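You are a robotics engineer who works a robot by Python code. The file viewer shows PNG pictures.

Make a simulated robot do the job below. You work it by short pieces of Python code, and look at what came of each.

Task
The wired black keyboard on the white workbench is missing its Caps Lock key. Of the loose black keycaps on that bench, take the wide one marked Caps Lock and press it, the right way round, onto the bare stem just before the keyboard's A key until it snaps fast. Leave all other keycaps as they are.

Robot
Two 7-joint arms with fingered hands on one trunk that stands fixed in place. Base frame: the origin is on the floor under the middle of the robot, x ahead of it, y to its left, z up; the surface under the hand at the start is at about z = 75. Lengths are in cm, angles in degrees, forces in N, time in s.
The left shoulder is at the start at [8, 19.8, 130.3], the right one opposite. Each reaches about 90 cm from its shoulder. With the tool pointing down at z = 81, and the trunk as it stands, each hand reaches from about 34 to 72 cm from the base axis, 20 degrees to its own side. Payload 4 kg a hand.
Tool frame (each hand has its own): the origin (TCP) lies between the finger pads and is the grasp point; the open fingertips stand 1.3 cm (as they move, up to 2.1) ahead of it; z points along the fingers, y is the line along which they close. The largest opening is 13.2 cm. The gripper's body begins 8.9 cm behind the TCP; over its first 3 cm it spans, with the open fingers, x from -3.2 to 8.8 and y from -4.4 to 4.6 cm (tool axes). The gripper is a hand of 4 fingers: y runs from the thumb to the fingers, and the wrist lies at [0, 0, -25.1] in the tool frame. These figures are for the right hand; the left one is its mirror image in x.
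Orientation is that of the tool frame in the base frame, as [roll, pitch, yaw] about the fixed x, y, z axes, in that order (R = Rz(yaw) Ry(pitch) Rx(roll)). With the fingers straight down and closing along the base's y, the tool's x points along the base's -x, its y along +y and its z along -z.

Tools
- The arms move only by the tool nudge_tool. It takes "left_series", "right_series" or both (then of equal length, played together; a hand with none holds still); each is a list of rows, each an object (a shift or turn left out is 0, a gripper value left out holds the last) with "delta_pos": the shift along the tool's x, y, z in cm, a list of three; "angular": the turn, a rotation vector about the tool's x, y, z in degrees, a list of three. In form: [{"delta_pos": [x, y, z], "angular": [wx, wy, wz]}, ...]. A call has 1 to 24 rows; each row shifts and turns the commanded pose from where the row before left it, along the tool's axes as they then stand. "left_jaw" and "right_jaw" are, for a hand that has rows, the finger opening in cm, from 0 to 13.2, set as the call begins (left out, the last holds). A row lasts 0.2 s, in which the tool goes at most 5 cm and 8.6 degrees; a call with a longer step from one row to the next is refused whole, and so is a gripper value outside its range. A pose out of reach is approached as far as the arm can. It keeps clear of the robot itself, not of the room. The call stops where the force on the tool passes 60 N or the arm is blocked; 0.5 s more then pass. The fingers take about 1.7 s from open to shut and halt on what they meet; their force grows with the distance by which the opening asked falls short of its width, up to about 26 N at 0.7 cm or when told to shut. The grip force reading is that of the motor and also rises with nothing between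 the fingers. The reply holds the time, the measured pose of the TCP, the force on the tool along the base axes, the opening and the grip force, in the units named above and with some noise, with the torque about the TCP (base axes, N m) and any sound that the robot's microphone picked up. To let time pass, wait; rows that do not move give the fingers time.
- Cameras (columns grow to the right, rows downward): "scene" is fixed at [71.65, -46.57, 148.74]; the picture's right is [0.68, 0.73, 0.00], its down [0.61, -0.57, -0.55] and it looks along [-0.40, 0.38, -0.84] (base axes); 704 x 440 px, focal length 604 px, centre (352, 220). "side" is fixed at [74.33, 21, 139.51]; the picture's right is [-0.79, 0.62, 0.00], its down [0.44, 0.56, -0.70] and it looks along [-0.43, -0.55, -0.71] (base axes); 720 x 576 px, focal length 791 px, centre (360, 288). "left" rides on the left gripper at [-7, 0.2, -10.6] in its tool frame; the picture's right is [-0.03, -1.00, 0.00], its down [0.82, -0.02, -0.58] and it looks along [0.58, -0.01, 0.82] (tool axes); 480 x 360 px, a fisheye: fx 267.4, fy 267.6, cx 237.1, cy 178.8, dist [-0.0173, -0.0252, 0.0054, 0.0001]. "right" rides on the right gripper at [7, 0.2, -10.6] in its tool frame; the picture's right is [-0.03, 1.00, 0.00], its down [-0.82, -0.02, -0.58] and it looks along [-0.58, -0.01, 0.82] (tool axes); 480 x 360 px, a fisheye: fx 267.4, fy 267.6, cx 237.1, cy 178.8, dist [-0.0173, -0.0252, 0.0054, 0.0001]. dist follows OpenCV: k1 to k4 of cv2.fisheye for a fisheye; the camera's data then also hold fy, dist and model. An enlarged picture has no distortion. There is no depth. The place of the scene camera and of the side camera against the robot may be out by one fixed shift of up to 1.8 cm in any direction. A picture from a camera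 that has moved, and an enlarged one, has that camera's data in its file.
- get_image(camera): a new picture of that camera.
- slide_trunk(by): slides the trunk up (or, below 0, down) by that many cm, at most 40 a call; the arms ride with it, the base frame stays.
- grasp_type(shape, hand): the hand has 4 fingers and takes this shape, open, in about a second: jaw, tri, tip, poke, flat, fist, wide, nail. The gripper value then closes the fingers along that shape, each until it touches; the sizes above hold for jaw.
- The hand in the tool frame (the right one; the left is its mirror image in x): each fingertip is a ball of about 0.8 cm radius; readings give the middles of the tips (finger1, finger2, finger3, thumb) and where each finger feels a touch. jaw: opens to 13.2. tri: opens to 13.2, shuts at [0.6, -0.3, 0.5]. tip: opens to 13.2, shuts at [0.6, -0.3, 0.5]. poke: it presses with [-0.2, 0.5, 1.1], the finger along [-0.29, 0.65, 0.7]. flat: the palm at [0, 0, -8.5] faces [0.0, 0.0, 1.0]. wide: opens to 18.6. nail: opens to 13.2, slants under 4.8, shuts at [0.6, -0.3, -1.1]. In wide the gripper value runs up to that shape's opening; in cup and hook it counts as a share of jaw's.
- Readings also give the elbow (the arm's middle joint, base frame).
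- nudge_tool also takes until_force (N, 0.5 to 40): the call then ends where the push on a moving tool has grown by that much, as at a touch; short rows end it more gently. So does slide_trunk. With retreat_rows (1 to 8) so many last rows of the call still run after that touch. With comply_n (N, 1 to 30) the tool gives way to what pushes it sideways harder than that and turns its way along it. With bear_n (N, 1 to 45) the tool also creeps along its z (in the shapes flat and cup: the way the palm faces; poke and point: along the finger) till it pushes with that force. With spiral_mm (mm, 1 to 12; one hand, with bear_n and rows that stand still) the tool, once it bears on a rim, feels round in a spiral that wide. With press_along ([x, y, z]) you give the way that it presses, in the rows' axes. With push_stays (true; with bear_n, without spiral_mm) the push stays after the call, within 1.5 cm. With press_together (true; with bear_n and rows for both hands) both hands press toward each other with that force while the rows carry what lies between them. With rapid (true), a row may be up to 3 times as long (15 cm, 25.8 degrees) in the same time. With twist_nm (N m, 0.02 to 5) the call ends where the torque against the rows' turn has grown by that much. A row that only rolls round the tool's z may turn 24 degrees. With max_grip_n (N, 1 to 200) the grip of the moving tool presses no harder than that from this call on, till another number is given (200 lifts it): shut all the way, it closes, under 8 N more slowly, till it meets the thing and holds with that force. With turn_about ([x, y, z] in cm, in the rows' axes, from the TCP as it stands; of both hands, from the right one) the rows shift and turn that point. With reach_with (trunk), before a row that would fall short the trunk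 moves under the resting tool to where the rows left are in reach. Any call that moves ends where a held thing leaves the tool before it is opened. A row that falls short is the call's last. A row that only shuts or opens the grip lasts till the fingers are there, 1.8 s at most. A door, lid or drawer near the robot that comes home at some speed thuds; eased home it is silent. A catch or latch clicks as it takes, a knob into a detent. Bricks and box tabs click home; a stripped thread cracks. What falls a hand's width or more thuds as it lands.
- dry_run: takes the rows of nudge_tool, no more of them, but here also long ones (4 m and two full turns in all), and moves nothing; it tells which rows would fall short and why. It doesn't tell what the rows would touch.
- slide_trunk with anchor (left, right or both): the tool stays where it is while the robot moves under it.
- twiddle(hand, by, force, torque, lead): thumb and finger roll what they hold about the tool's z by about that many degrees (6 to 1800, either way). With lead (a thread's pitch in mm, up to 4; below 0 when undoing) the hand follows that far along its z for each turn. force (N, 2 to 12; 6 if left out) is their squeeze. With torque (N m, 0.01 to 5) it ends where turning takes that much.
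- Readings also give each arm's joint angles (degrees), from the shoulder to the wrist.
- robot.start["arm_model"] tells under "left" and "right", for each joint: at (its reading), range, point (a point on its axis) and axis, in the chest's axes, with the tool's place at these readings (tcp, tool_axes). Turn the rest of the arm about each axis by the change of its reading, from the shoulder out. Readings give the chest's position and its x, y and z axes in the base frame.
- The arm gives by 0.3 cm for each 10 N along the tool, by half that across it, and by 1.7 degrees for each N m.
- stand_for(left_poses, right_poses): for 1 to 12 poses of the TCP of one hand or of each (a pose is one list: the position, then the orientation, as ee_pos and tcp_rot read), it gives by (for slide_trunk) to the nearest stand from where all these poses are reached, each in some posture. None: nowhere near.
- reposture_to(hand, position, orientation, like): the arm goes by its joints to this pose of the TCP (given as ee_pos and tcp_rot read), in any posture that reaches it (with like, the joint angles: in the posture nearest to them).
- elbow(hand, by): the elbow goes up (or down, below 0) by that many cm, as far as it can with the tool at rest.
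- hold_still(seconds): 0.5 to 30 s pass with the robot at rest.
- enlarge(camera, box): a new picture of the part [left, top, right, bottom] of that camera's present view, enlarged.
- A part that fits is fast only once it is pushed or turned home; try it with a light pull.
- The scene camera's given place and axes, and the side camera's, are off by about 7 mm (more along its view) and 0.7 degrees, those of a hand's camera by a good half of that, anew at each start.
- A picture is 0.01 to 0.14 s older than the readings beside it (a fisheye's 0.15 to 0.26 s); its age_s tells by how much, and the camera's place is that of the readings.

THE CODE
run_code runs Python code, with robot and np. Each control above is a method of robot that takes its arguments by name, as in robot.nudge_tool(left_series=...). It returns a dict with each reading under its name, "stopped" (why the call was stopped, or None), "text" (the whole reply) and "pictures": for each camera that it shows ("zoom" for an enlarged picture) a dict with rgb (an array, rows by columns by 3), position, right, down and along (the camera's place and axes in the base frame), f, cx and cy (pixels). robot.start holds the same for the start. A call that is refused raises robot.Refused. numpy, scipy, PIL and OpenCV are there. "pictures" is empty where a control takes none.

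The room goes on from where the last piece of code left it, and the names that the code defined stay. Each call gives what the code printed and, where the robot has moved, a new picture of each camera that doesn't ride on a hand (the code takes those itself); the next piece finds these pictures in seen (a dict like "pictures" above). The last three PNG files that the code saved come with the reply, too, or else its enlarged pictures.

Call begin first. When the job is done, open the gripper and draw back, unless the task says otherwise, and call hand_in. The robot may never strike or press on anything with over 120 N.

Request:
begin()

```text
The code runs in /workdir/runs/start0.
t: 0.0
left_ee_pos: [31.81, 1.37, 94.89]
left_tcp_rot: [180.0, -0.1, 180.0]
left_contact_force: [-0.1, 0.5, 0.4]
left_moment: [0.0, 0.04, 0.0]
left_opening: 13.2
left_grip_force: 0.0
left_shape: jaw
left_fingertips: [[-1.85, 7.43, 0.52], [1.8, 7.36, 0.48], [1.81, -7.45, 0.48], [-1.8, -7.46, 0.47]]
left_joint angles: [-37.6, -49.9, 91.8, 75.0, 109.8, 159.6, -122.6]
left_elbow: [8.63, 19.33, 109.46]
right_ee_pos: [34.91, -35.59, 93.64]
right_tcp_rot: [180.0, -0.1, 180.0]
right_contact_force: [0.6, -0.1, 0.0]
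right_moment: [0.01, 0.02, 0.02]
right_opening: 13.18
right_grip_force: 0.1
right_shape: jaw
right_fingertips: [[1.8, 7.39, 0.49], [-1.81, 7.38, 0.47], [-1.77, -7.45, 0.49], [1.71, -7.42, 0.51]]
right_joint angles: [30.6, -42.1, 83.8, 76.4, 105.8, 163.9, -14.7]
right_elbow: [10.24, -21.36, 107.79]
trunk travel left (down, up): [-71.2, 12.8]
chest position: [0.03, -0.16, 130.31]
chest axes: [[1.0, 0.0002, -0.0009], [-0.0002, 1.0, 0.0005], [0.0009, -0.0005, 1.0]]
at 0 s; pictures: scene, side
```

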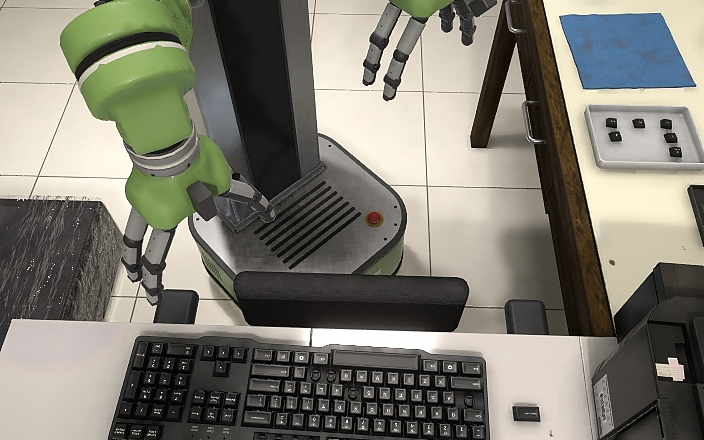

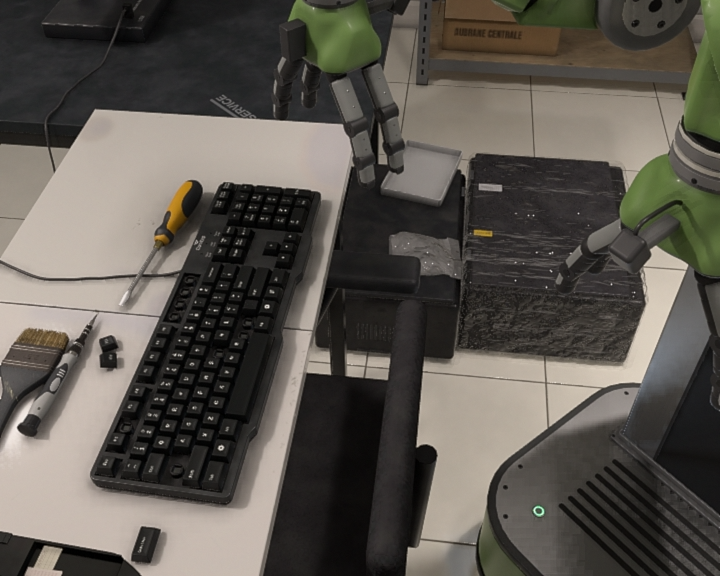

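```python
import numpy as np, cv2, json
from PIL import Image
print(robot.start.keys())
print(json.dumps(robot.start['arm_model'],default=str))
for k,v in robot.start['pictures'].items():
    print(k,{a:b for a,b in v.items() if a!='rgb'})
def save(p,name,s=1):
    im=Image.fromarray(np.asarray(p['rgb']).astype(np.uint8))
    if s!=1: im=im.resize((int(im.width*s),int(im.height*s)),Image.LANCZOS)
    im.save(name)
r=robot.enlarge(camera='side',box=[80,430,260,574]); zs=r['pictures']['zoom']; save(zs,'a.png')
print({a:b for a,b in zs.items() if a!='rgb'})
r=robot.enlarge(camera='scene',box=[420,350,564,440]); zc=r['pictures']['zoom']; save(zc,'b.png')
print({a:b for a,b in zc.items() if a!='rgb'})
r=robot.get_image(camera='left'); save(r['pictures']['left'],'c.png',2)
print({a:b for a,b in r['pictures']['left'].items() if a!='rgb'})
```

```text
dict_keys(['stopped', 'text', 't', 'left_ee_pos', 'left_tcp_rot', 'left_contact_force', 'left_moment', 'left_opening', 'left_grip_force', 'left_shape', 'left_fingertips', 'left_joint angles', 'left_elbow', 'right_ee_pos', 'right_tcp_rot', 'right_contact_force', 'right_moment', 'right_opening', 'right_grip_force', 'right_shape', 'right_fingertips', 'right_joint angles', 'right_elbow', 'trunk travel left (down, up)', 'chest position', 'chest axes', 'pictures', 'arm_model'])
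{"left": {"at": [-37.59, -49.94, 91.85, 75.01, 109.78, 159.61, -122.63], "range": [[-107.0, 107.0], [-66.0, 124.0], [-26.0, 95.0], [2.0, 147.0], [-164.0, 164.0], [-164.0, 164.0], [-172.0, 172.0]], "point": [[7.88, 19.83, 10.01], [7.88, 19.82, 0.01], [-2.29, 27.66, -10.81], [8.73, 19.18, -20.89], [16.92, 12.87, -19.67], [31.57, 1.59, -10.26], [31.58, 1.59, -17.26]], "axis": [[-0.0009, 0.0005, 1.0], [-0.61, -0.7924, -0.0001], [-0.61, -0.7924, -0.0001], [-0.61, -0.7924, -0.0001], [-0.7062, 0.5437, -0.4536], [-0.4674, 0.7295, 0.4993], [-0.0009, 0.0006, 1.0]], "slides": [false, false, false, false, false, false, false], "tcp": [31.59, 1.58, -35.39], "tool_axes": [[-1.0, -0.0001, -0.0009], [-0.0001, 1.0, -0.0006], [0.0009, -0.0006, -1.0]]}, "right": {"at": [30.55, -42.12, 83.81, 76.38, 105.84, 163.87, -14.72], "range": [[-107.0, 107.0], [-66.0, 124.0], [-26.0, 95.0], [2.0, 147.0], [-164.0, 164.0], [-164.0, 164.0], [-172.0, 172.0]], "point": [[7.88, -19.68, 10.04], [7.88, -19.68, 0.03], [-1.8, -13.96, -12.44], [10.14, -21.01, -22.57], [19.02, -26.25, -21.14], [34.78, -35.55, -11.36], [34.79, -35.56, -18.36]], "axis": [[0.0009, -0.0005, -1.0], [-0.5083, -0.8612, 0.0], [-0.5083, -0.8612, 0.0], [-0.5083, -0.8612, 0.0], [0.7595, -0.4482, 0.4715], [0.8382, -0.2203, -0.4988], [0.0014, -0.0006, -1.0]], "slides": [false, false, false, false, false, false, false], "tcp": [34.81, -35.57, -36.49], "tool_axes": [[-1.0, 0.0, -0.0014], [0.0, 1.0, -0.0006], [0.0014, -0.0006, -1.0]]}}
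scene {'position': array([ 71.65, -46.57, 148.74]), 'right': array([0.6844, 0.7291, 0.    ]), 'down': array([ 0.609 , -0.5717, -0.5498]), 'along': array([-0.4009,  0.3763, -0.8353]), 'f': 604.4, 'cx': 352.0, 'cy': 220.0, 'age_s': 0.034}
right {'position': array([ 27.93, -35.54, 104.29]), 'right': array([ 2.600e-02,  9.997e-01, -8.000e-04]), 'down': array([ 0.8169, -0.0208,  0.5765]), 'along': array([ 0.5763, -0.0157, -0.8171]), 'f': 267.4, 'cx': 237.1, 'cy': 178.8, 'fy': 267.6, 'dist': array([-0.0173, -0.0252,  0.0054,  0.0001]), 'model': 'fisheye', 'age_s': 0.182}
left {'position': array([ 38.7 ,   1.5 , 105.46]), 'right': array([ 0.0246, -0.9997, -0.    ]), 'down': array([-0.8145, -0.0201,  0.5799]), 'along': array([-0.5797, -0.0143, -0.8147]), 'f': 267.4, 'cx': 237.1, 'cy': 178.8, 'fy': 267.6, 'dist': array([-0.0173, -0.0252,  0.0054,  0.0001]), 'model': 'fisheye', 'age_s': 0.244}
side {'position': array([ 74.33,  21.  , 139.51]), 'right': array([-0.7874,  0.6164,  0.    ]), 'down': array([ 0.4382,  0.5598, -0.7033]), 'along': array([-0.4335, -0.5538, -0.7109]), 'f': 791.3, 'cx': 360.0, 'cy': 288.0, 'age_s': 0.022}
{'position': array([ 74.33,  21.  , 139.51]), 'right': array([-0.7874,  0.6164,  0.    ]), 'down': array([ 0.4382,  0.5598, -0.7033]), 'along': array([-0.4335, -0.5538, -0.7109]), 'f': 3165.1, 'cx': 1120.0, 'cy': -568.0, 'age_s': 0.022}
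{'position': array([ 71.65, -46.57, 148.74]), 'right': array([0.6844, 0.7291, 0.    ]), 'down': array([ 0.609 , -0.5717, -0.5498]), 'along': array([-0.4009,  0.3763, -0.8353]), 'f': 2955.1, 'cx': -332.4, 'cy': -635.6, 'age_s': 0.034}
{'position': array([ 38.7 ,   1.5 , 105.46]), 'right': array([ 0.0246, -0.9997, -0.    ]), 'down': array([-0.8145, -0.0201,  0.5799]), 'along': array([-0.5797, -0.0143, -0.8147]), 'f': 267.4, 'cx': 237.1, 'cy': 178.8, 'fy': 267.6, 'dist': array([-0.0173, -0.0252,  0.0054,  0.0001]), 'model': 'fisheye', 'age_s': 0.244}
at 0 s; pictures: a.png, b.png, c.png
```

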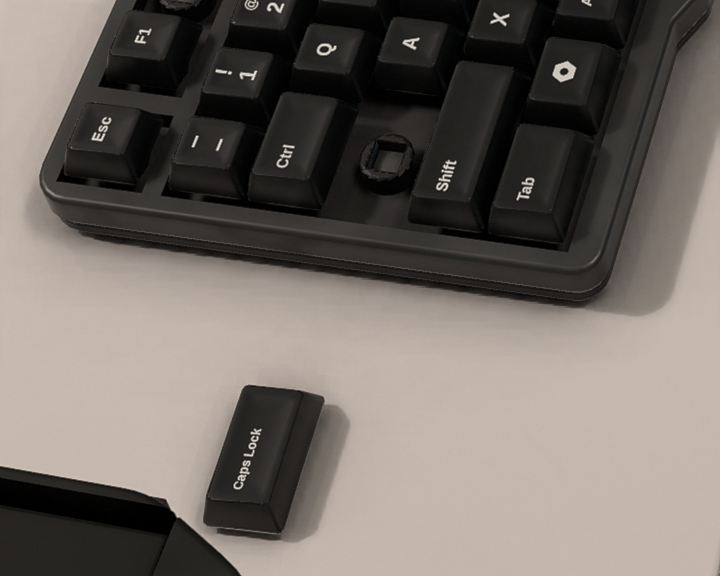

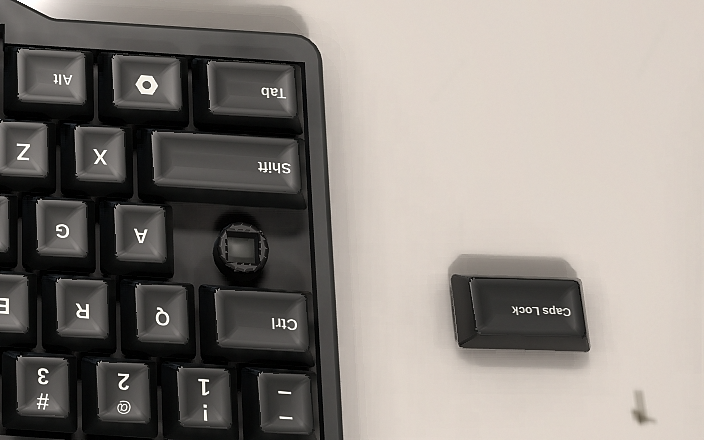

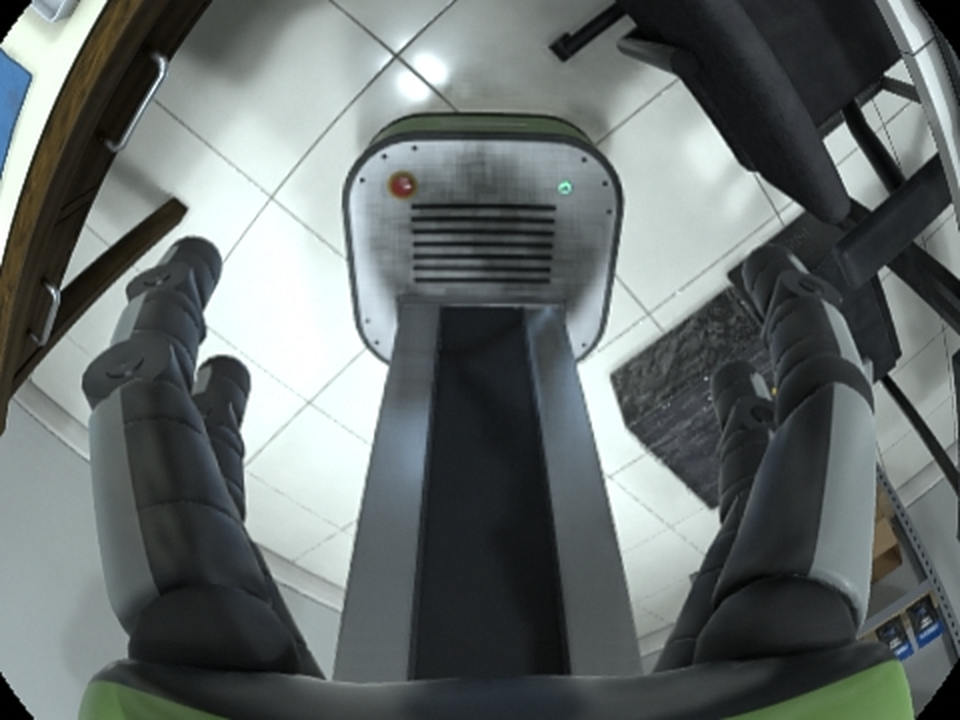

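```python
from scipy.spatial.transform import Rotation as Rot
np.set_printoptions(precision=2,suppress=True)
def ray(p,u,v):
    if p.get('model')=='fisheye':
        K=np.array([[p['f'],0,p['cx']],[0,p['fy'],p['cy']],[0,0,1.]])
        x,y=cv2.fisheye.undistortPoints(np.array([[[u,v]]],float),K,np.array(p['dist'],float)).ravel()
    else:
        x=(u-p['cx'])/p['f']; y=(v-p['cy'])/p['f']
    d=x*np.array(p['right'])+y*np.array(p['down'])+np.array(p['along'])
    return np.array(p['position'],float),d/np.linalg.norm(d)
def tri(*obs):
    A=np.zeros((3,3));b=np.zeros(3);rs=[]
    for p,u,v in obs:
        o,d=ray(p,u,v);M=np.eye(3)-np.outer(d,d);A+=M;b+=M@o;rs.append((o,M))
    X=np.linalg.solve(A,b)
    return X,[round(float(np.linalg.norm(M@(X-o))),2) for o,M in rs]
def onz(p,u,v,z):
    o,d=ray(p,u,v);return o+d*(z-o[2])/d[2]
def proj(p,X):
    d=np.array(X,float)-np.array(p['position']);c=np.array([d@p['right'],d@p['down'],d@p['along']])
    if p.get('model')=='fisheye':
        K=np.array([[p['f'],0,p['cx']],[0,p['fy'],p['cy']],[0,0,1.]])
        return cv2.fisheye.distortPoints((c[:2]/c[2]).reshape(1,1,2),K,np.array(p['dist'],float)).ravel()
    return np.array([p['cx']+p['f']*c[0]/c[2],p['cy']+p['f']*c[1]/c[2]])
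pts={'A':((411,43),(140,236)),'Q':((326,49),(162,318)),'X':((499,18),(100,157)),'win':((564,71),(147,85)),'Tab':((525,188),(273,92)),'Shift':((446,175),(274,168)),'Ctrl':((286,157),(285,324)),'stem':((387,158),(241,247)),'Caps':((247,459),(541,311)),'1':((248,76),(203,387))}
for k,(a,b) in pts.items(): print(k,*tri((zs,*a),(zc,*b)))
r=robot.enlarge(camera='side',box=[0,256,400,576]); save(r['pictures']['zoom'],'a.png',1.5)
r=robot.enlarge(camera='scene',box=[420,250,704,440]); save(r['pictures']['zoom'],'b.png',1.5)
r=robot.get_image(camera='right'); save(r['pictures']['right'],'c.png',2)
```

```text
A [ 62.45 -22.79  76.  ] [1.04, 1.04]
Q [ 64.13 -23.9   75.99] [1.07, 1.07]
X [ 60.46 -22.04  76.08] [1.03, 1.03]
win [ 60.02 -19.79  76.11] [1.03, 1.03]
Tab [ 62.34 -17.63  76.15] [1.03, 1.03]
Shift [ 63.6  -19.1   76.08] [1.05, 1.05]
Ctrl [ 66.26 -21.84  76.01] [1.08, 1.08]
stem [ 64.27 -20.91  75.19] [1.04, 1.04]
Caps [ 70.3  -16.52  74.62] [1.09, 1.09]
1 [ 65.9  -24.41  75.94] [1.05, 1.05]
at 0 s; pictures: a.png, b.png, c.png
```

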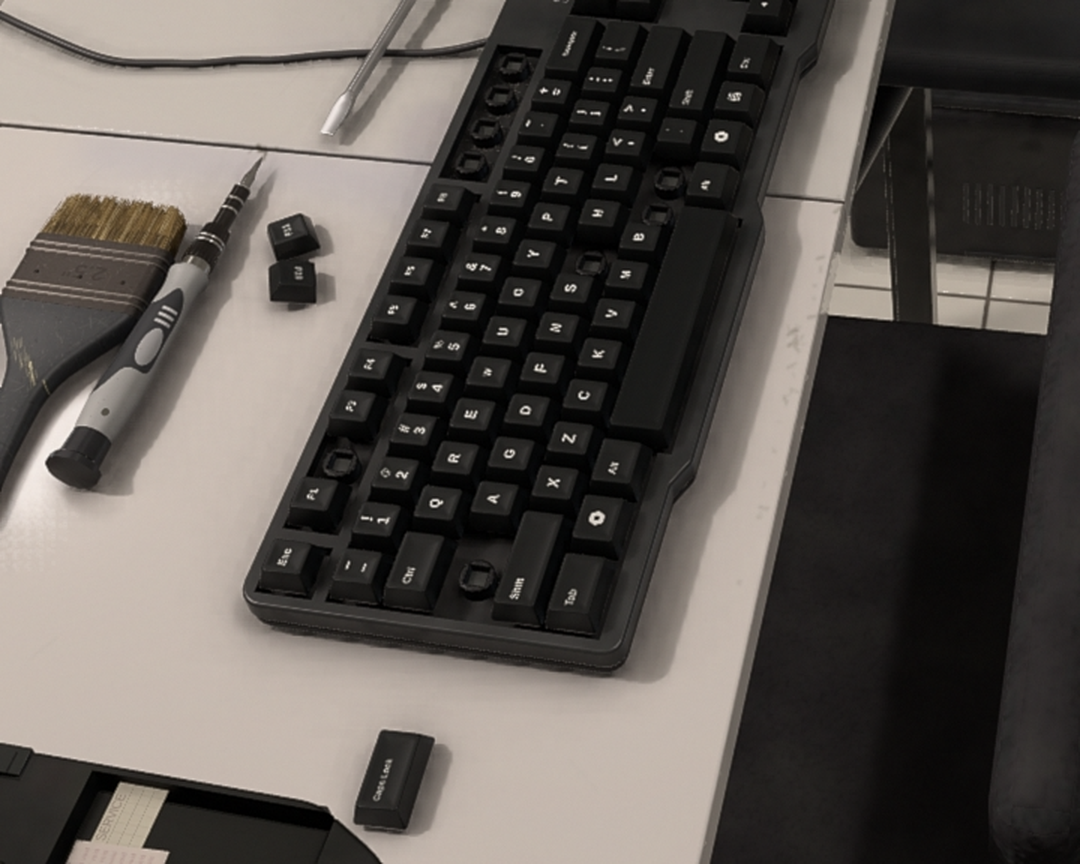

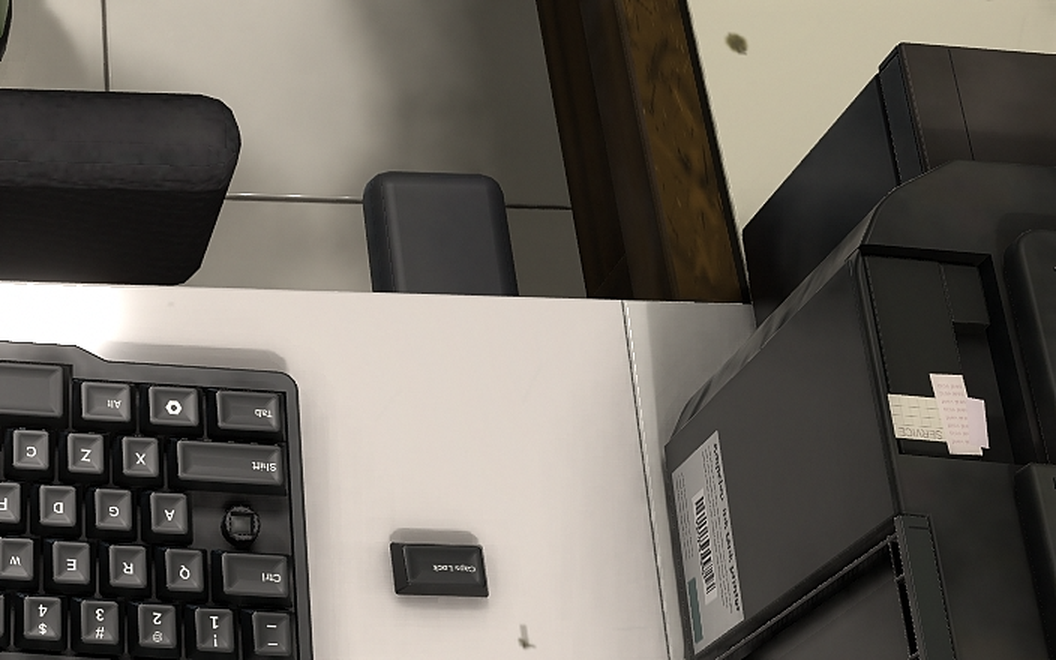

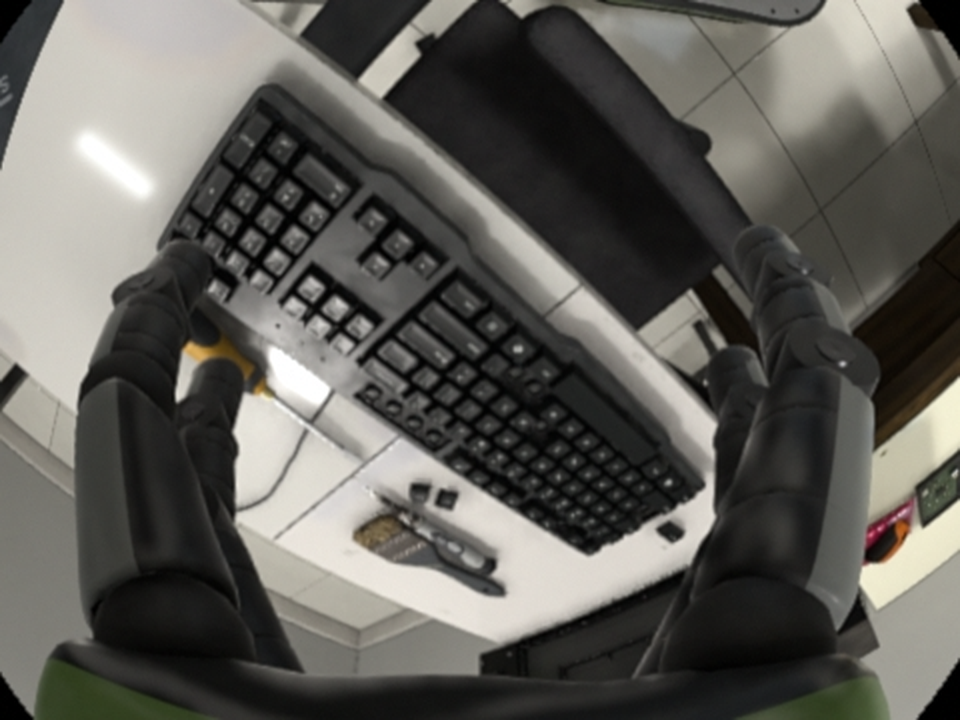

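```python
r=robot.enlarge(camera='side',box=[0,480,160,576]); z1=r['pictures']['zoom']; save(z1,'a.png')
r=robot.enlarge(camera='scene',box=[560,330,704,440]); z2=r['pictures']['zoom']; save(z2,'b.png')
print(z1['rgb'].shape,z2['rgb'].shape)
for yaw in [180,-133,-43,47,137]:
    print(yaw,robot.stand_for(right_poses=[[70.3,-16.5,75,180,0,yaw],[64.3,-21,76,180,0,yaw],[70.3,-16.5,85,180,0,yaw]])['text'])
```

```text
(576, 720, 3) (440, 704, 3)
180 by: None
-133 by: None
-43 by: None
47 by: None
137 by: None
at 0 s; pictures: scene, side, a.png, b.png
```

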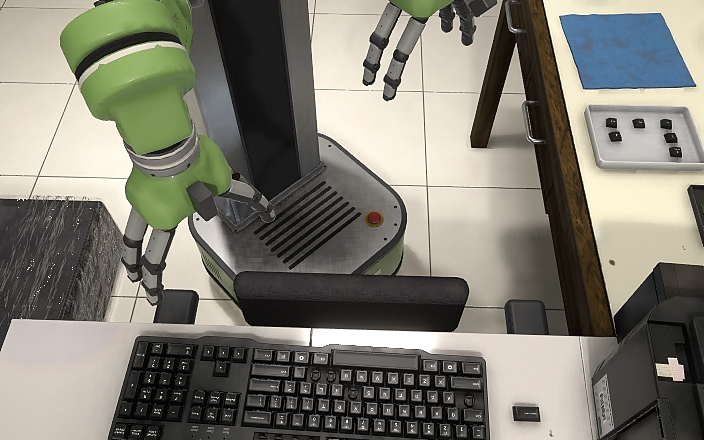

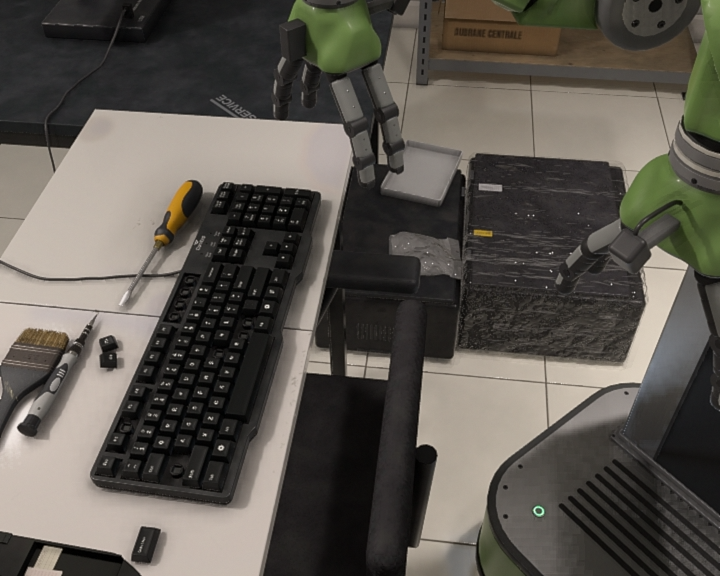

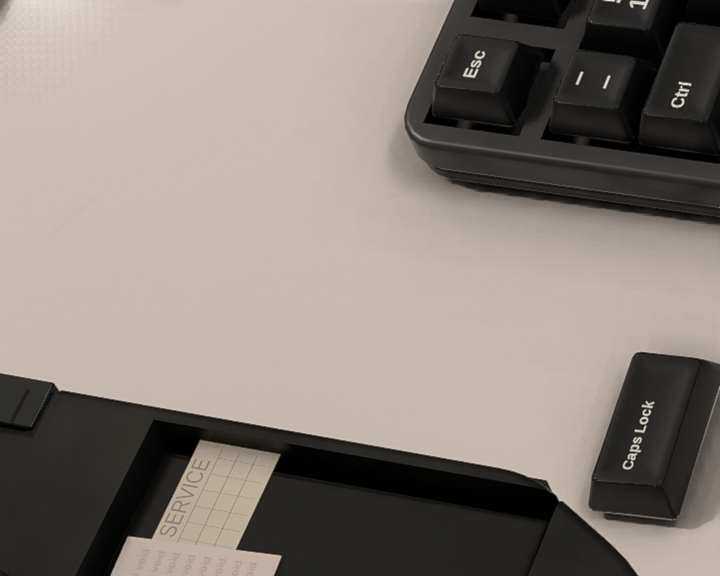

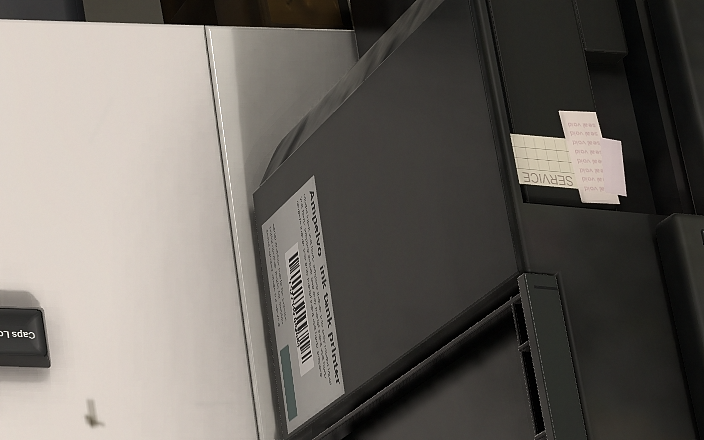

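```python
print('service corner',*tri((z1,202,441),(z2,519,184)), *tri((z1,55,385),(z2,523,273)))
for pos in [[70.3,-16.5,75],[64.3,-21,76],[70.3,-16.5,85],[60,-20,80]]:
    out=[]
    for yaw in [180,-133,-43,47,137]:
        r=robot.stand_for(right_poses=[pos+[180,0,yaw]]); out.append(r['text'])
    print(pos,out)
    out=[]
    for yaw in [180,-133,-43,47,137]:
        r=robot.stand_for(left_poses=[pos+[180,0,yaw]]); out.append(r['text'])
    print('L',pos,out)
AM=robot.start['arm_model']
def fk(side,q):
    m=AM[side];T=np.eye(4)
    for i in range(7):
        R=Rot.from_rotvec(np.array(m['axis'][i])/np.linalg.norm(m['axis'][i])*np.radians(q[i]-m['at'][i])).as_matrix()
        p=np.array(m['point'][i]);A=np.eye(4);A[:3,:3]=R;A[:3,3]=p-R@p;T=T@A
    return T[:3,:3]@np.array(m['tcp'])+T[:3,3],T[:3,:3]@np.array(m['tool_axes']).T
P=np.array(AM['right']['point']);print(np.linalg.norm(np.diff(P,axis=0),axis=1))
```

```text
service corner [ 76.62 -11.09  90.76] [1.1, 1.1] [ 77.9  -13.12  90.99] [1.04, 1.04]
[70.3, -16.5, 75] ['by: None', 'by: None', 'by: None', 'by: None', 'by: None']
L [70.3, -16.5, 75] ['by: None', 'by: None', 'by: None', 'by: None', 'by: None']
[64.3, -21, 76] ['by: -30.0', 'by: -30.0', 'by: -30.0', 'by: -30.0', 'by: -30.0']
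L [64.3, -21, 76] ['by: None', 'by: None', 'by: None', 'by: None', 'by: None']
[70.3, -16.5, 85] ['by: None', 'by: None', 'by: None', 'by: None', 'by: None']
L [70.3, -16.5, 85] ['by: None', 'by: None', 'by: None', 'by: None', 'by: None']
[60, -20, 80] ['by: -20.0', 'by: -20.0', 'by: -20.0', 'by: -20.0', 'by: -20.0']
L [60, -20, 80] ['by: None', 'by: None', 'by: None', 'by: None', 'by: None']
[10.01 16.79 17.17 10.41 20.75  7.  ]
at 0 s; pictures: scene, side
```

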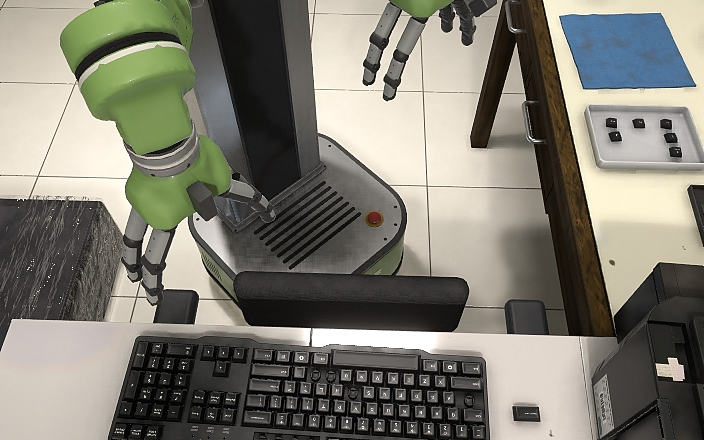

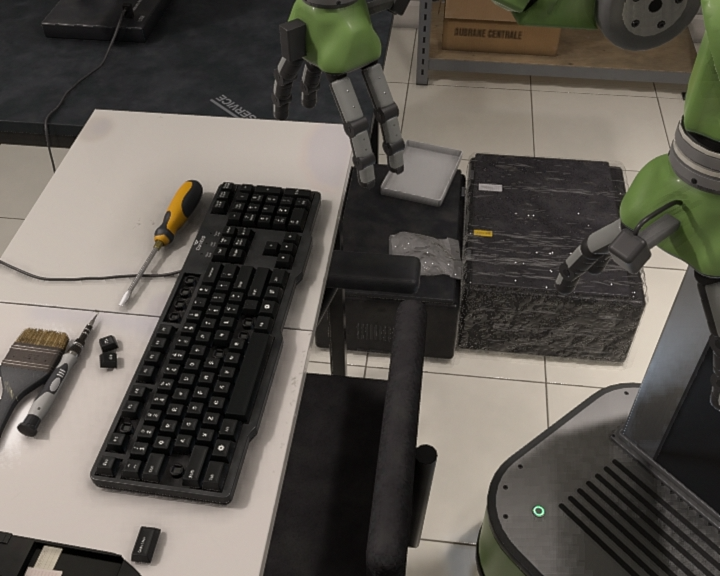

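```python
def Rm(rpy): return Rot.from_euler('xyz',rpy,degrees=True).as_matrix()
def rpy(R): return Rot.from_matrix(R).as_euler('xyz',degrees=True)
def Rtool(yaw,lean=0,side=0):
    # yaw: heading of tool -x in base; lean: about tool y, wrist toward tool +x
    R=Rm([180,0,180+yaw])
    return R@Rot.from_rotvec([0,-np.radians(lean),0]).as_matrix()@Rot.from_rotvec([np.radians(side),0,0]).as_matrix()
for lean in [0,5,10,15,20,25]:
    R=Rtool(47,lean)
    print(lean,R[:,2],[robot.stand_for(right_poses=[p+list(rpy(R))])['text'] for p in ([70.3,-16.5,75],[64.3,-21,77],[70.3,-16.5,82])])
S0=robot.start['pictures']
print('chair top',*tri((S0['scene'],240,278),(S0['side'],410,303)))
for sh in ['tip','nail']:
    r=robot.grasp_type(shape=sh,hand='right');print(sh,r['right_fingertips'],r['right_opening'])
    for o in [4.0,2.6,1.5]:
        r=robot.nudge_tool(right_series=[{}]*1 if False else [{'delta_pos':[0,0,0]}]*3,right_jaw=o);print(o,r['right_fingertips'],r['right_opening'])
    r=robot.enlarge(camera='side',box=[230,0,480,200]); save(r['pictures']['zoom'],sh+'.png')
r=robot.get_image(camera='right'); save(r['pictures']['right'],'c.png',2)
```

```text
0 [-0.  0. -1.] ['by: None', 'by: -30.0', 'by: None']
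5 [ 0.06  0.06 -1.  ] ['by: -30.0', 'by: -30.0', 'by: -20.0']
10 [ 0.12  0.13 -0.98] ['by: -30.0', 'by: -30.0', 'by: -20.0']
15 [ 0.18  0.19 -0.97] ['by: -30.0', 'by: -30.0', 'by: -20.0']
20 [ 0.23  0.25 -0.94] ['by: -30.0', 'by: -20.0', 'by: -20.0']
25 [ 0.29  0.31 -0.91] ['by: -30.0', 'by: -20.0', 'by: -20.0']
chair top [ 27.69 -29.27  67.08] [0.72, 0.72]
tip [[1.8, 7.39, 0.49], [-1.81, 7.38, 0.47], [-1.77, -7.45, 0.49], [1.71, -7.42, 0.51]] 13.18
4.0 [[1.76, 2.76, 0.53], [-1.76, 2.82, 0.53], [-1.75, -2.79, 0.6], [1.81, -2.74, 0.49]] 3.99
2.6 [[1.75, 1.98, 0.48], [-1.78, 2.01, 0.5], [-1.78, -1.95, 0.48], [1.79, -1.99, 0.53]] 2.57
1.5 [[1.85, 1.48, 0.5], [-1.8, 1.48, 0.54], [-1.76, -1.49, 0.36], [1.78, -1.42, 0.5]] 1.45
nail [[1.78, 7.33, 0.64], [-1.82, 7.32, 0.6], [-1.79, -7.26, 0.63], [1.78, -7.36, 0.56]] 12.47
4.0 [[1.85, 2.7, -1.06], [-1.74, 2.68, -1.09], [-1.87, -2.76, -1.16], [1.82, -2.79, -1.02]] 3.84
2.6 [[1.76, 2.08, -0.99], [-1.74, 1.96, -1.04], [-1.8, -2.03, -1.0], [1.75, -2.12, -1.15]] 2.45
1.5 [[1.77, 1.5, -1.14], [-1.84, 1.57, -1.12], [-1.78, -1.57, -1.11], [1.88, -1.64, -1.12]] 1.47
at 13 s; pictures: scene, side, tip.png, nail.png, c.png
```

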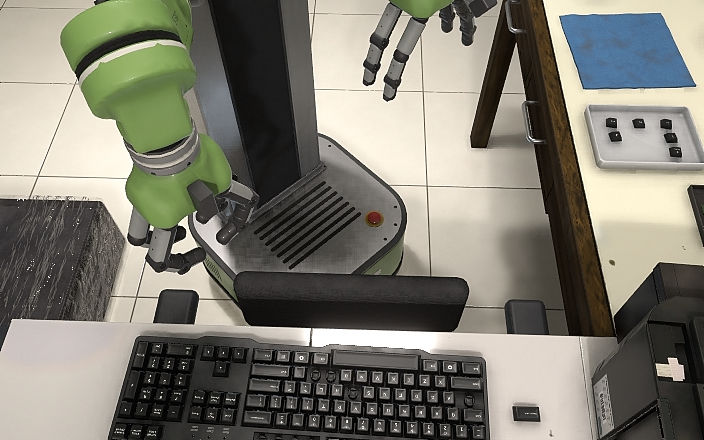

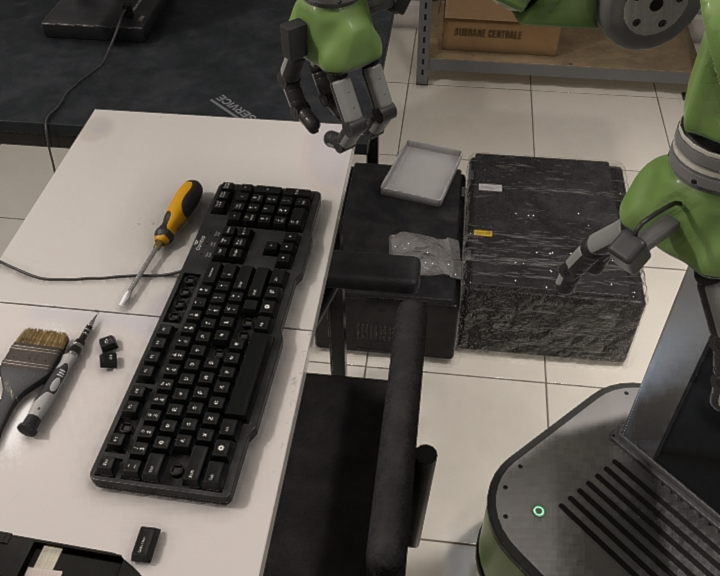

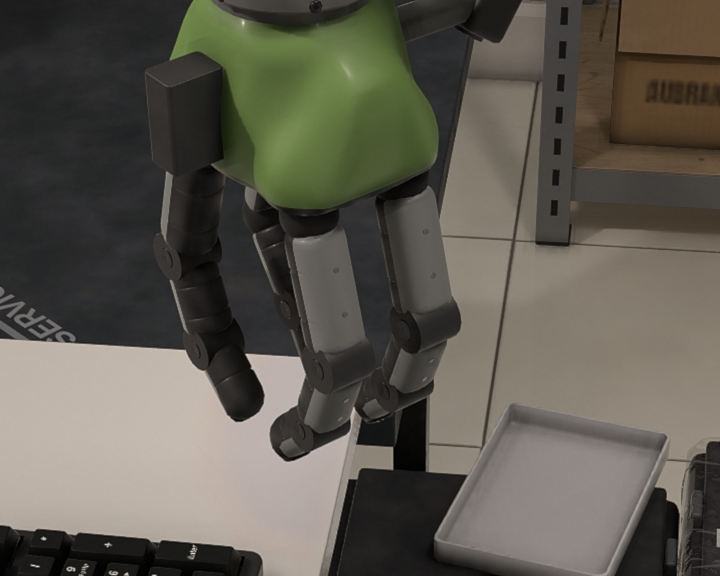

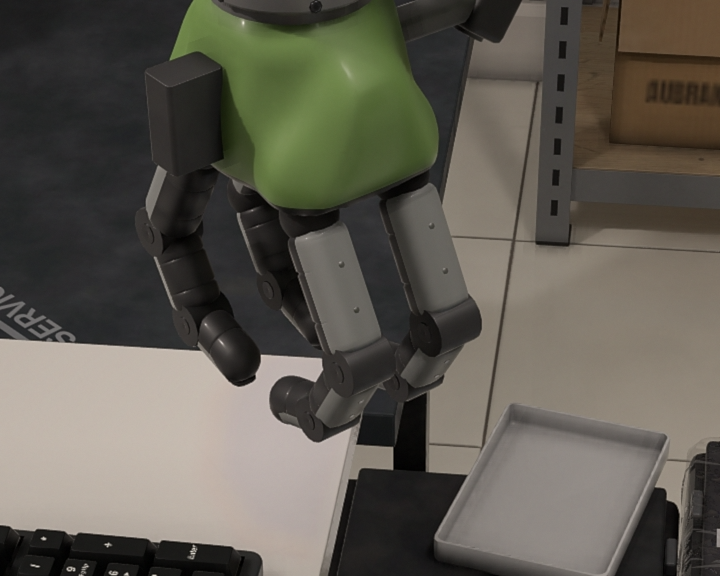

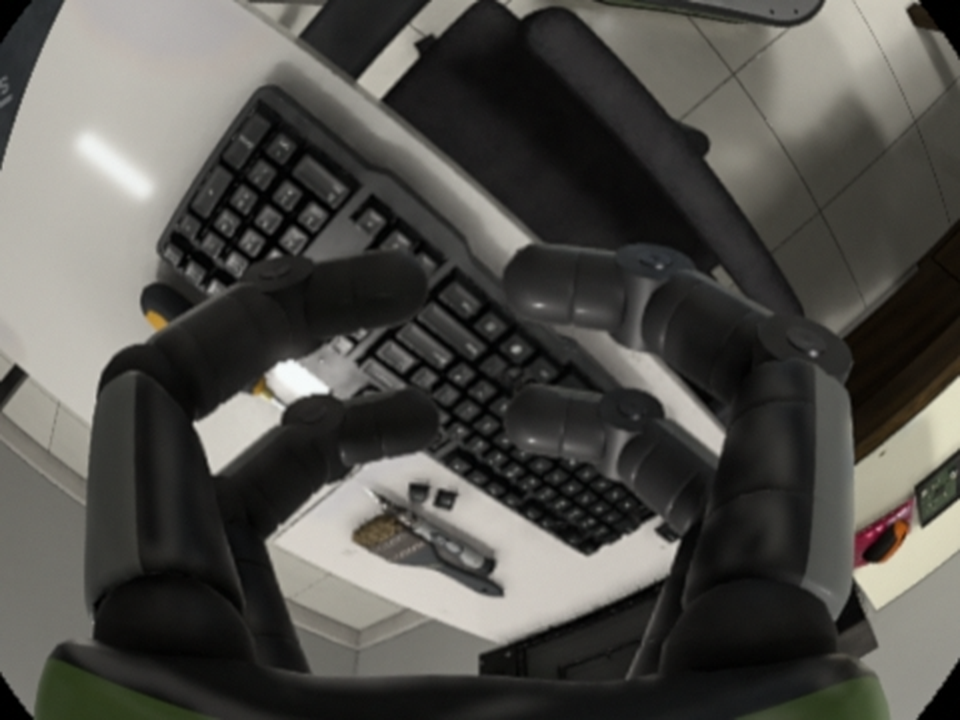

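```python
sc=S0['scene']
for n,(u,v,z) in dict(chairL=(468,280,67),chairR=(236,275,67),chairL2=(455,328,67),desk2a=(545,5,73.5),desk2b=(612,330,73.5),desk2c=(575,150,73.5),benchA=(10,320,73.5),benchB=(615,337,73.5),armrestL=(525,302,67)).items(): print(n,onz(sc,u,v,z))
r=robot.enlarge(camera='side',box=[290,100,390,180]); save(r['pictures']['zoom'],'a.png',1.5)
r=robot.enlarge(camera='right',box=[160,100,320,220]); save(r['pictures']['zoom'],'b.png',2)
r=robot.enlarge(camera='side',box=[120,425,240,521]); save(r['pictures']['zoom'],'c.png',1.5)
```

```text
chairL [52.44 -4.36 67.  ]
chairR [ 27.63 -29.55  67.  ]
chairL2 [ 56.29 -11.69  67.  ]
desk2a [24.72 48.99 73.5 ]
desk2b [72.    0.56 73.5 ]
desk2c [50.3  22.81 73.5 ]
benchA [ 15.81 -57.2   73.5 ]
benchB [72.83  0.   73.5 ]
armrestL [60.66 -0.99 67.  ]
at 13 s; pictures: a.png, b.png, c.png
```

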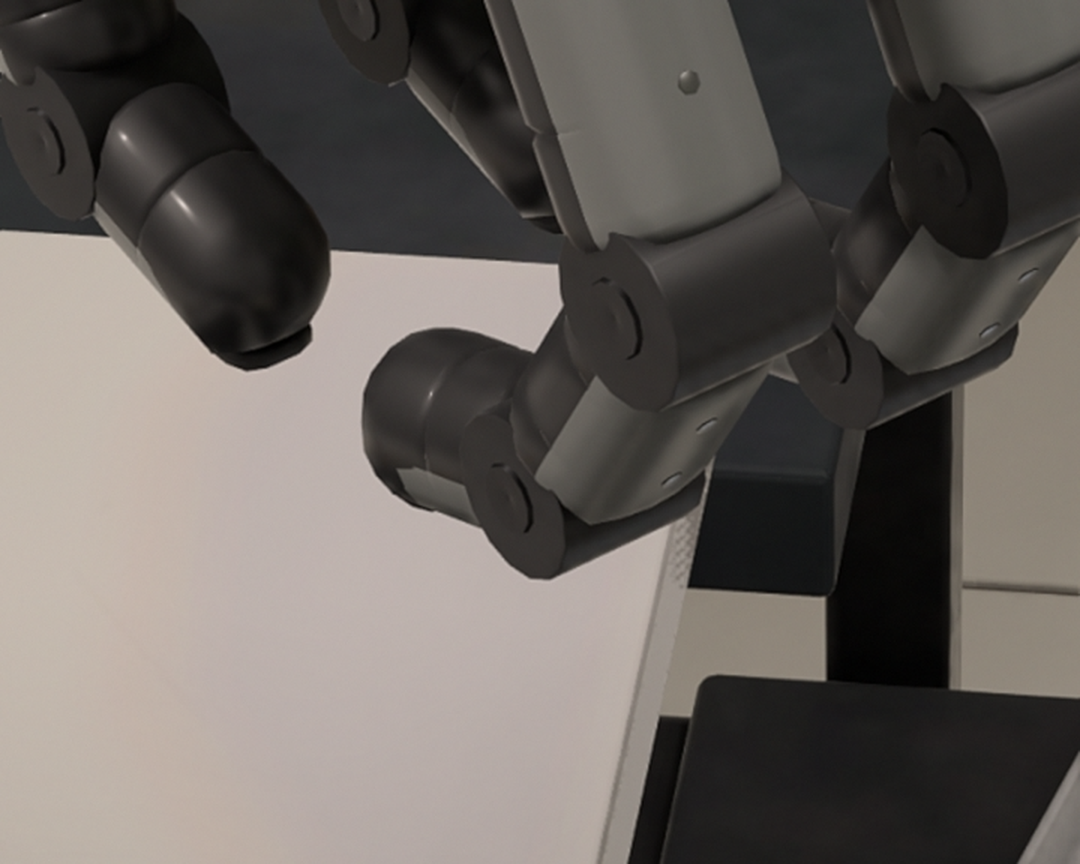

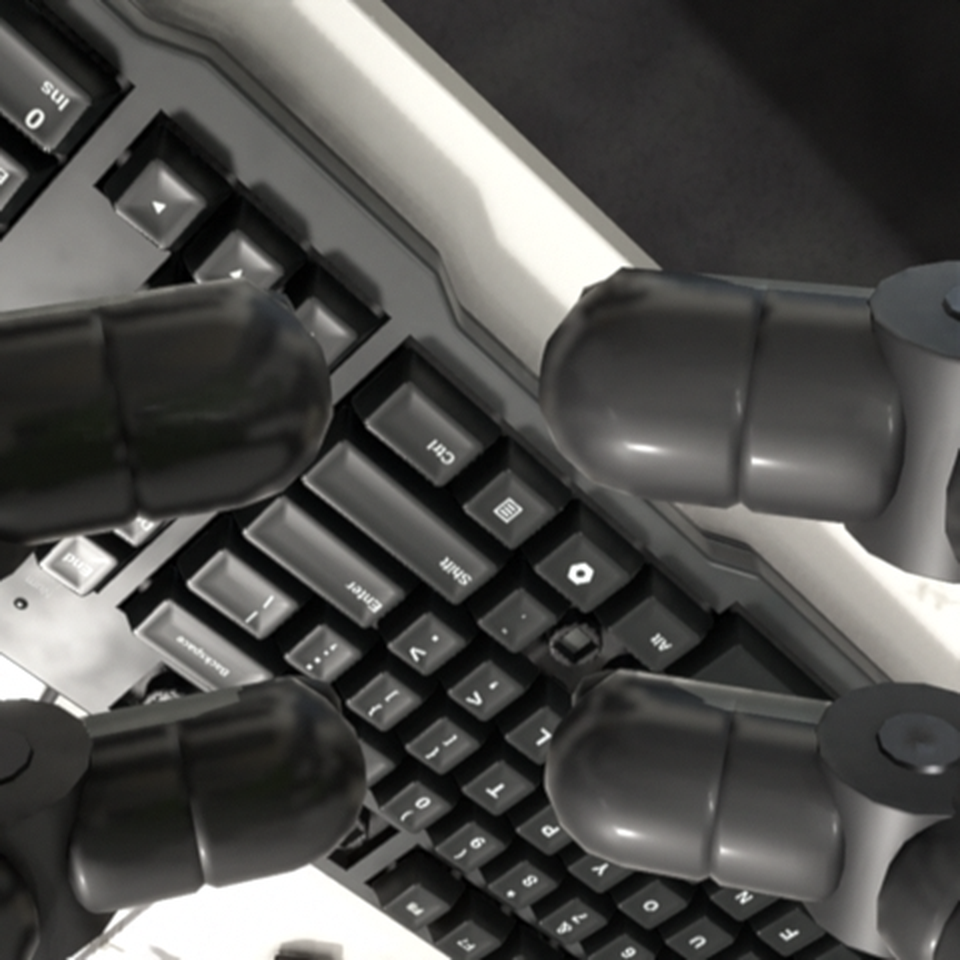

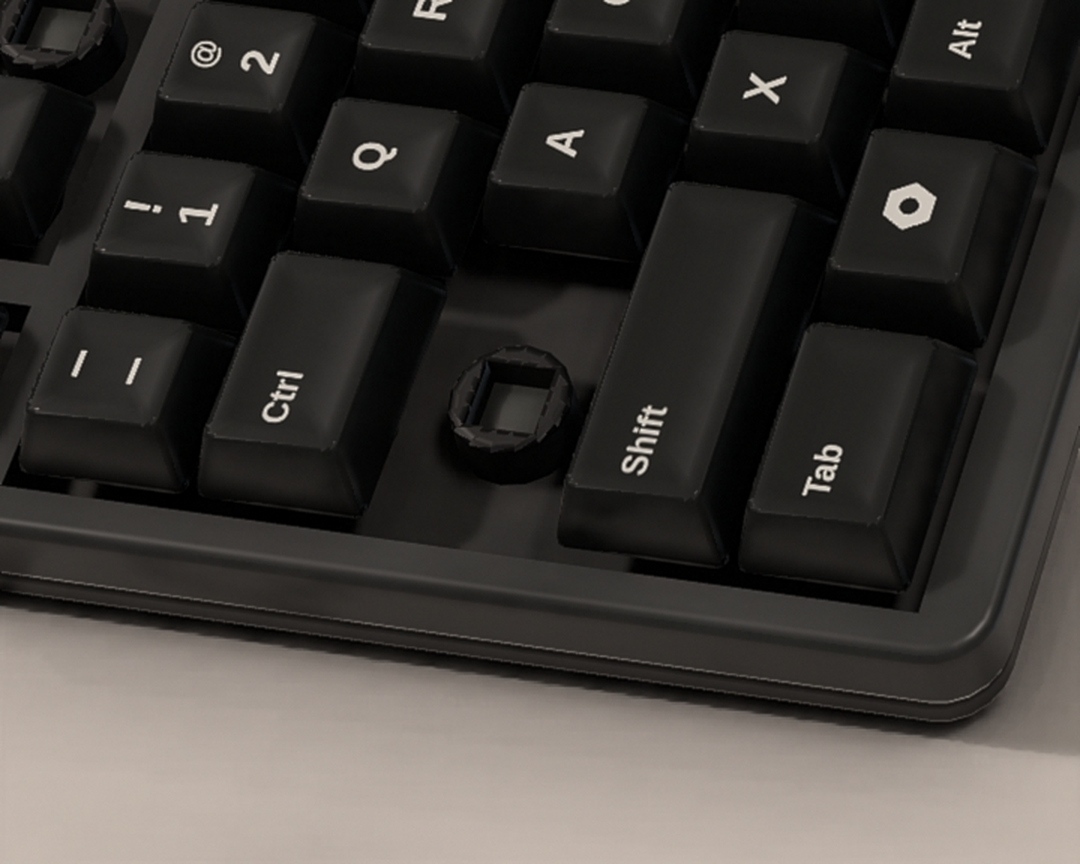

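```python
from scipy.optimize import least_squares
def ik(side,pos,R,chestz,q0=None):
    m=AM[side];lo,hi=np.array(m['range']).T
    q0=np.array(m['at'] if q0 is None else q0,float)
    tgt=np.array(pos)-np.array([0,0,chestz])
    def f(q):
        p,Rq=fk(side,q);return np.r_[p-tgt,Rot.from_matrix(Rq@R.T).as_rotvec()*30,(q-q0)*1e-4]
    s=least_squares(f,np.clip(q0,lo+1,hi-1),bounds=(lo+.5,hi-.5))
    return s.x,np.linalg.norm(s.fun[:6])
for cz in [110,105,100,97]:
  for lean in [10,15,20]:
    R=Rtool(47,lean)
    o=[]
    for p in ([71.4,-15.3,74.5],[65.4,-19.8,76.5],[71.4,-15.3,80],[62,-22,86]):
        q,e=ik('right',p,R,cz,[0,50,30,30,100,150,-60]);o.append((np.round(q).astype(int).tolist(),round(e,2)))
    print(cz,lean,o)
```

```text
110 10 [([-1, 53, 11, 39, 147, 119, 5], np.float64(0.0)), ([3, 35, 22, 60, 132, 144, -14], np.float64(0.0)), ([-1, 55, 14, 42, 141, 130, 0], np.float64(0.0)), ([6, 25, 59, 41, 115, 163, -32], np.float64(0.0))]
110 15 [([0, 47, 15, 44, 151, 118, 5], np.float64(0.0)), ([5, 32, 23, 63, 139, 140, -11], np.float64(0.0)), ([0, 49, 17, 47, 145, 128, 0], np.float64(0.0)), ([8, 23, 55, 49, 120, 163, -31], np.float64(0.0))]
110 20 [([2, 42, 17, 49, 156, 116, 6], np.float64(0.0)), ([7, 29, 24, 66, 146, 136, -8], np.float64(0.0)), ([2, 45, 19, 51, 151, 126, 1], np.float64(0.0)), ([10, 22, 49, 59, 125, 163, -30], np.float64(0.0))]
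105 10 [([-1, 55, 13, 42, 141, 129, 0], np.float64(0.0)), ([3, 39, 24, 60, 120, 158, -25], np.float64(0.0)), ([-1, 59, 15, 42, 135, 139, -6], np.float64(0.0)), ([6, 29, 70, 25, 115, 163, -32], np.float64(0.0))]
105 15 [([0, 49, 17, 47, 146, 127, 1], np.float64(0.0)), ([5, 36, 25, 64, 128, 154, -21], np.float64(0.0)), ([0, 53, 18, 47, 139, 138, -5], np.float64(0.0)), ([8, 25, 68, 34, 120, 163, -31], np.float64(0.0))]
105 20 [([2, 44, 19, 51, 151, 125, 2], np.float64(0.0)), ([7, 33, 25, 68, 137, 149, -16], np.float64(0.0)), ([2, 49, 20, 51, 145, 135, -3], np.float64(0.0)), ([10, 23, 65, 43, 125, 163, -30], np.float64(0.0))]
100 10 [([-1, 58, 15, 42, 135, 138, -6], np.float64(0.0)), ([3, 38, 40, 46, 115, 163, -30], np.float64(0.0)), ([-1, 64, 15, 41, 128, 147, -12], np.float64(0.0)), ([6, 37, 76, 11, 115, 163, -32], np.float64(0.0))]
100 15 [([0, 53, 18, 47, 140, 137, -4], np.float64(0.0)), ([5, 36, 36, 56, 120, 163, -29], np.float64(0.0)), ([0, 58, 18, 46, 133, 147, -11], np.float64(0.0)), ([8, 32, 76, 19, 120, 163, -31], np.float64(0.0))]
100 20 [([2, 48, 20, 51, 146, 134, -3], np.float64(0.0)), ([7, 36, 28, 66, 124, 163, -27], np.float64(0.0)), ([2, 54, 20, 51, 139, 144, -8], np.float64(0.0)), ([10, 28, 75, 27, 125, 163, -30], np.float64(0.0))]
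97 10 [([-1, 61, 15, 42, 131, 143, -9], np.float64(0.0)), ([3, 39, 49, 37, 115, 163, -30], np.float64(0.0)), ([-1, 68, 14, 40, 124, 152, -16], np.float64(0.0)), ([6, 44, 77, 4, 115, 163, -32], np.float64(0.0))]
97 15 [([0, 56, 18, 47, 136, 142, -8], np.float64(0.0)), ([5, 36, 46, 45, 120, 163, -29], np.float64(0.0)), ([0, 62, 17, 45, 129, 152, -15], np.float64(0.0)), ([8, 38, 79, 11, 120, 163, -31], np.float64(0.0))]
97 20 [([2, 51, 21, 51, 142, 140, -6], np.float64(0.0)), ([7, 35, 41, 55, 124, 163, -27], np.float64(0.0)), ([2, 57, 20, 50, 135, 149, -12], np.float64(0.0)), ([10, 33, 78, 19, 125, 163, -30], np.float64(0.0))]
at 13 s; pictures: none, as the robot has not moved
```

```python
last={}
def upd(r):
    global last
    if 'right_ee_pos' in r: last=r
    return r
def pose(side='right',r=None):
    r=r or last
    return np.array(r[side+'_ee_pos'],float),Rm(r[side+'_tcp_rot'])
def rows_to(p0,R0,p1,R1,step=3.0,astep=6.0,nmin=1):
    rv=Rot.from_matrix(R0.T@R1).as_rotvec()
    n=int(max(nmin,np.ceil(np.linalg.norm(np.array(p1)-p0)/step),np.ceil(np.degrees(np.linalg.norm(rv))/astep)))
    rows=[];R=R0.copy();dp=(np.array(p1)-p0)/n
    for i in range(n):
        rows.append({'delta_pos':[float(x) for x in R.T@dp],'angular':[float(x) for x in np.degrees(rv/n)]})
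        R=R@Rot.from_rotvec(rv/n).as_matrix()
    return rows
def show(r,side='right'):
    print('t',r['t'],'pos',r[side+'_ee_pos'],'rot',r[side+'_tcp_rot'],'F',r[side+'_contact_force'],'open',r[side+'_opening'],'grip',r[side+'_grip_force'],'stopped',r['stopped'],'chest',r.get('chest position'))
def goto(p1,R1=None,side='right',step=3.0,astep=6.0,dry=False,**kw):
    p0,R0=pose(side)
    if R1 is None: R1=R0
    rows=rows_to(p0,R0,np.array(p1,float),R1,step,astep)
    if dry:
        print(robot.dry_run(**{side+'_series':rows})['text']);return
    for i in range(0,len(rows),24):
        r=upd(robot.nudge_tool(**{side+'_series':rows[i:i+24]},**kw))
        if r['stopped']: break
    show(r,side);return r
upd(robot.hold_still(seconds=0.5))
R12=Rtool(47,12)
goto([52,-27,104],R12,dry=True)
r=goto([52,-27,104],R12)
print(r['text'])
```

```text
every row is in reach
right fingertips at the last pose, as now bent (base frame): [[49.4, -27.4, 104.7], [51.8, -24.8, 105.5], [54.2, -27.0, 105.5], [51.8, -29.6, 104.7]]
t 15.9 pos [52.0, -27.14, 103.93] rot [-179.8, 11.8, -133.0] F [0.2, 0.4, -0.3] open 1.48 grip 0.1 stopped None chest [0.25, -0.14, 130.31]
t: 15.9
left_ee_pos: [31.82, 1.39, 94.85]
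left_tcp_rot: [179.9, -0.1, 180.0]
left_contact_force: [0.2, 0.3, 0.2]
left_moment: [0.0, 0.01, -0.01]
left_opening: 13.2
left_grip_force: 0.0
left_shape: jaw
left_fingertips: [[-1.85, 7.43, 0.52], [1.8, 7.36, 0.48], [1.81, -7.45, 0.48], [-1.8, -7.46, 0.47]]
left_joint angles: [-37.6, -50.1, 91.8, 75.1, 109.8, 159.6, -122.6]
left_elbow: [8.63, 19.33, 109.46]
right_ee_pos: [52.0, -27.14, 103.93]
right_tcp_rot: [-179.8, 11.8, -133.0]
right_contact_force: [0.2, 0.4, -0.3]
right_moment: [-0.02, -0.01, -0.04]
right_opening: 1.48
right_grip_force: 0.1
right_shape: nail
right_fingertips: [[1.74, 1.57, -1.12], [-1.84, 1.57, -1.12], [-1.78, -1.57, -1.11], [1.88, -1.64, -1.12]]
right_joint angles: [15.3, -9.4, 89.7, 43.9, 118.4, 163.1, -39.8]
right_elbow: [21.97, -23.31, 114.59]
right joints allow a turn about the tool's z of: [210.0, -140.0]
trunk travel left (down, up): [-71.2, 12.8]
chest position: [0.25, -0.14, 130.31]
chest axes: [[1.0, 0.0, -0.0014], [0.0, 1.0, 0.0005], [0.0014, -0.0005, 1.0]]
at 16 s; pictures: scene, side
```

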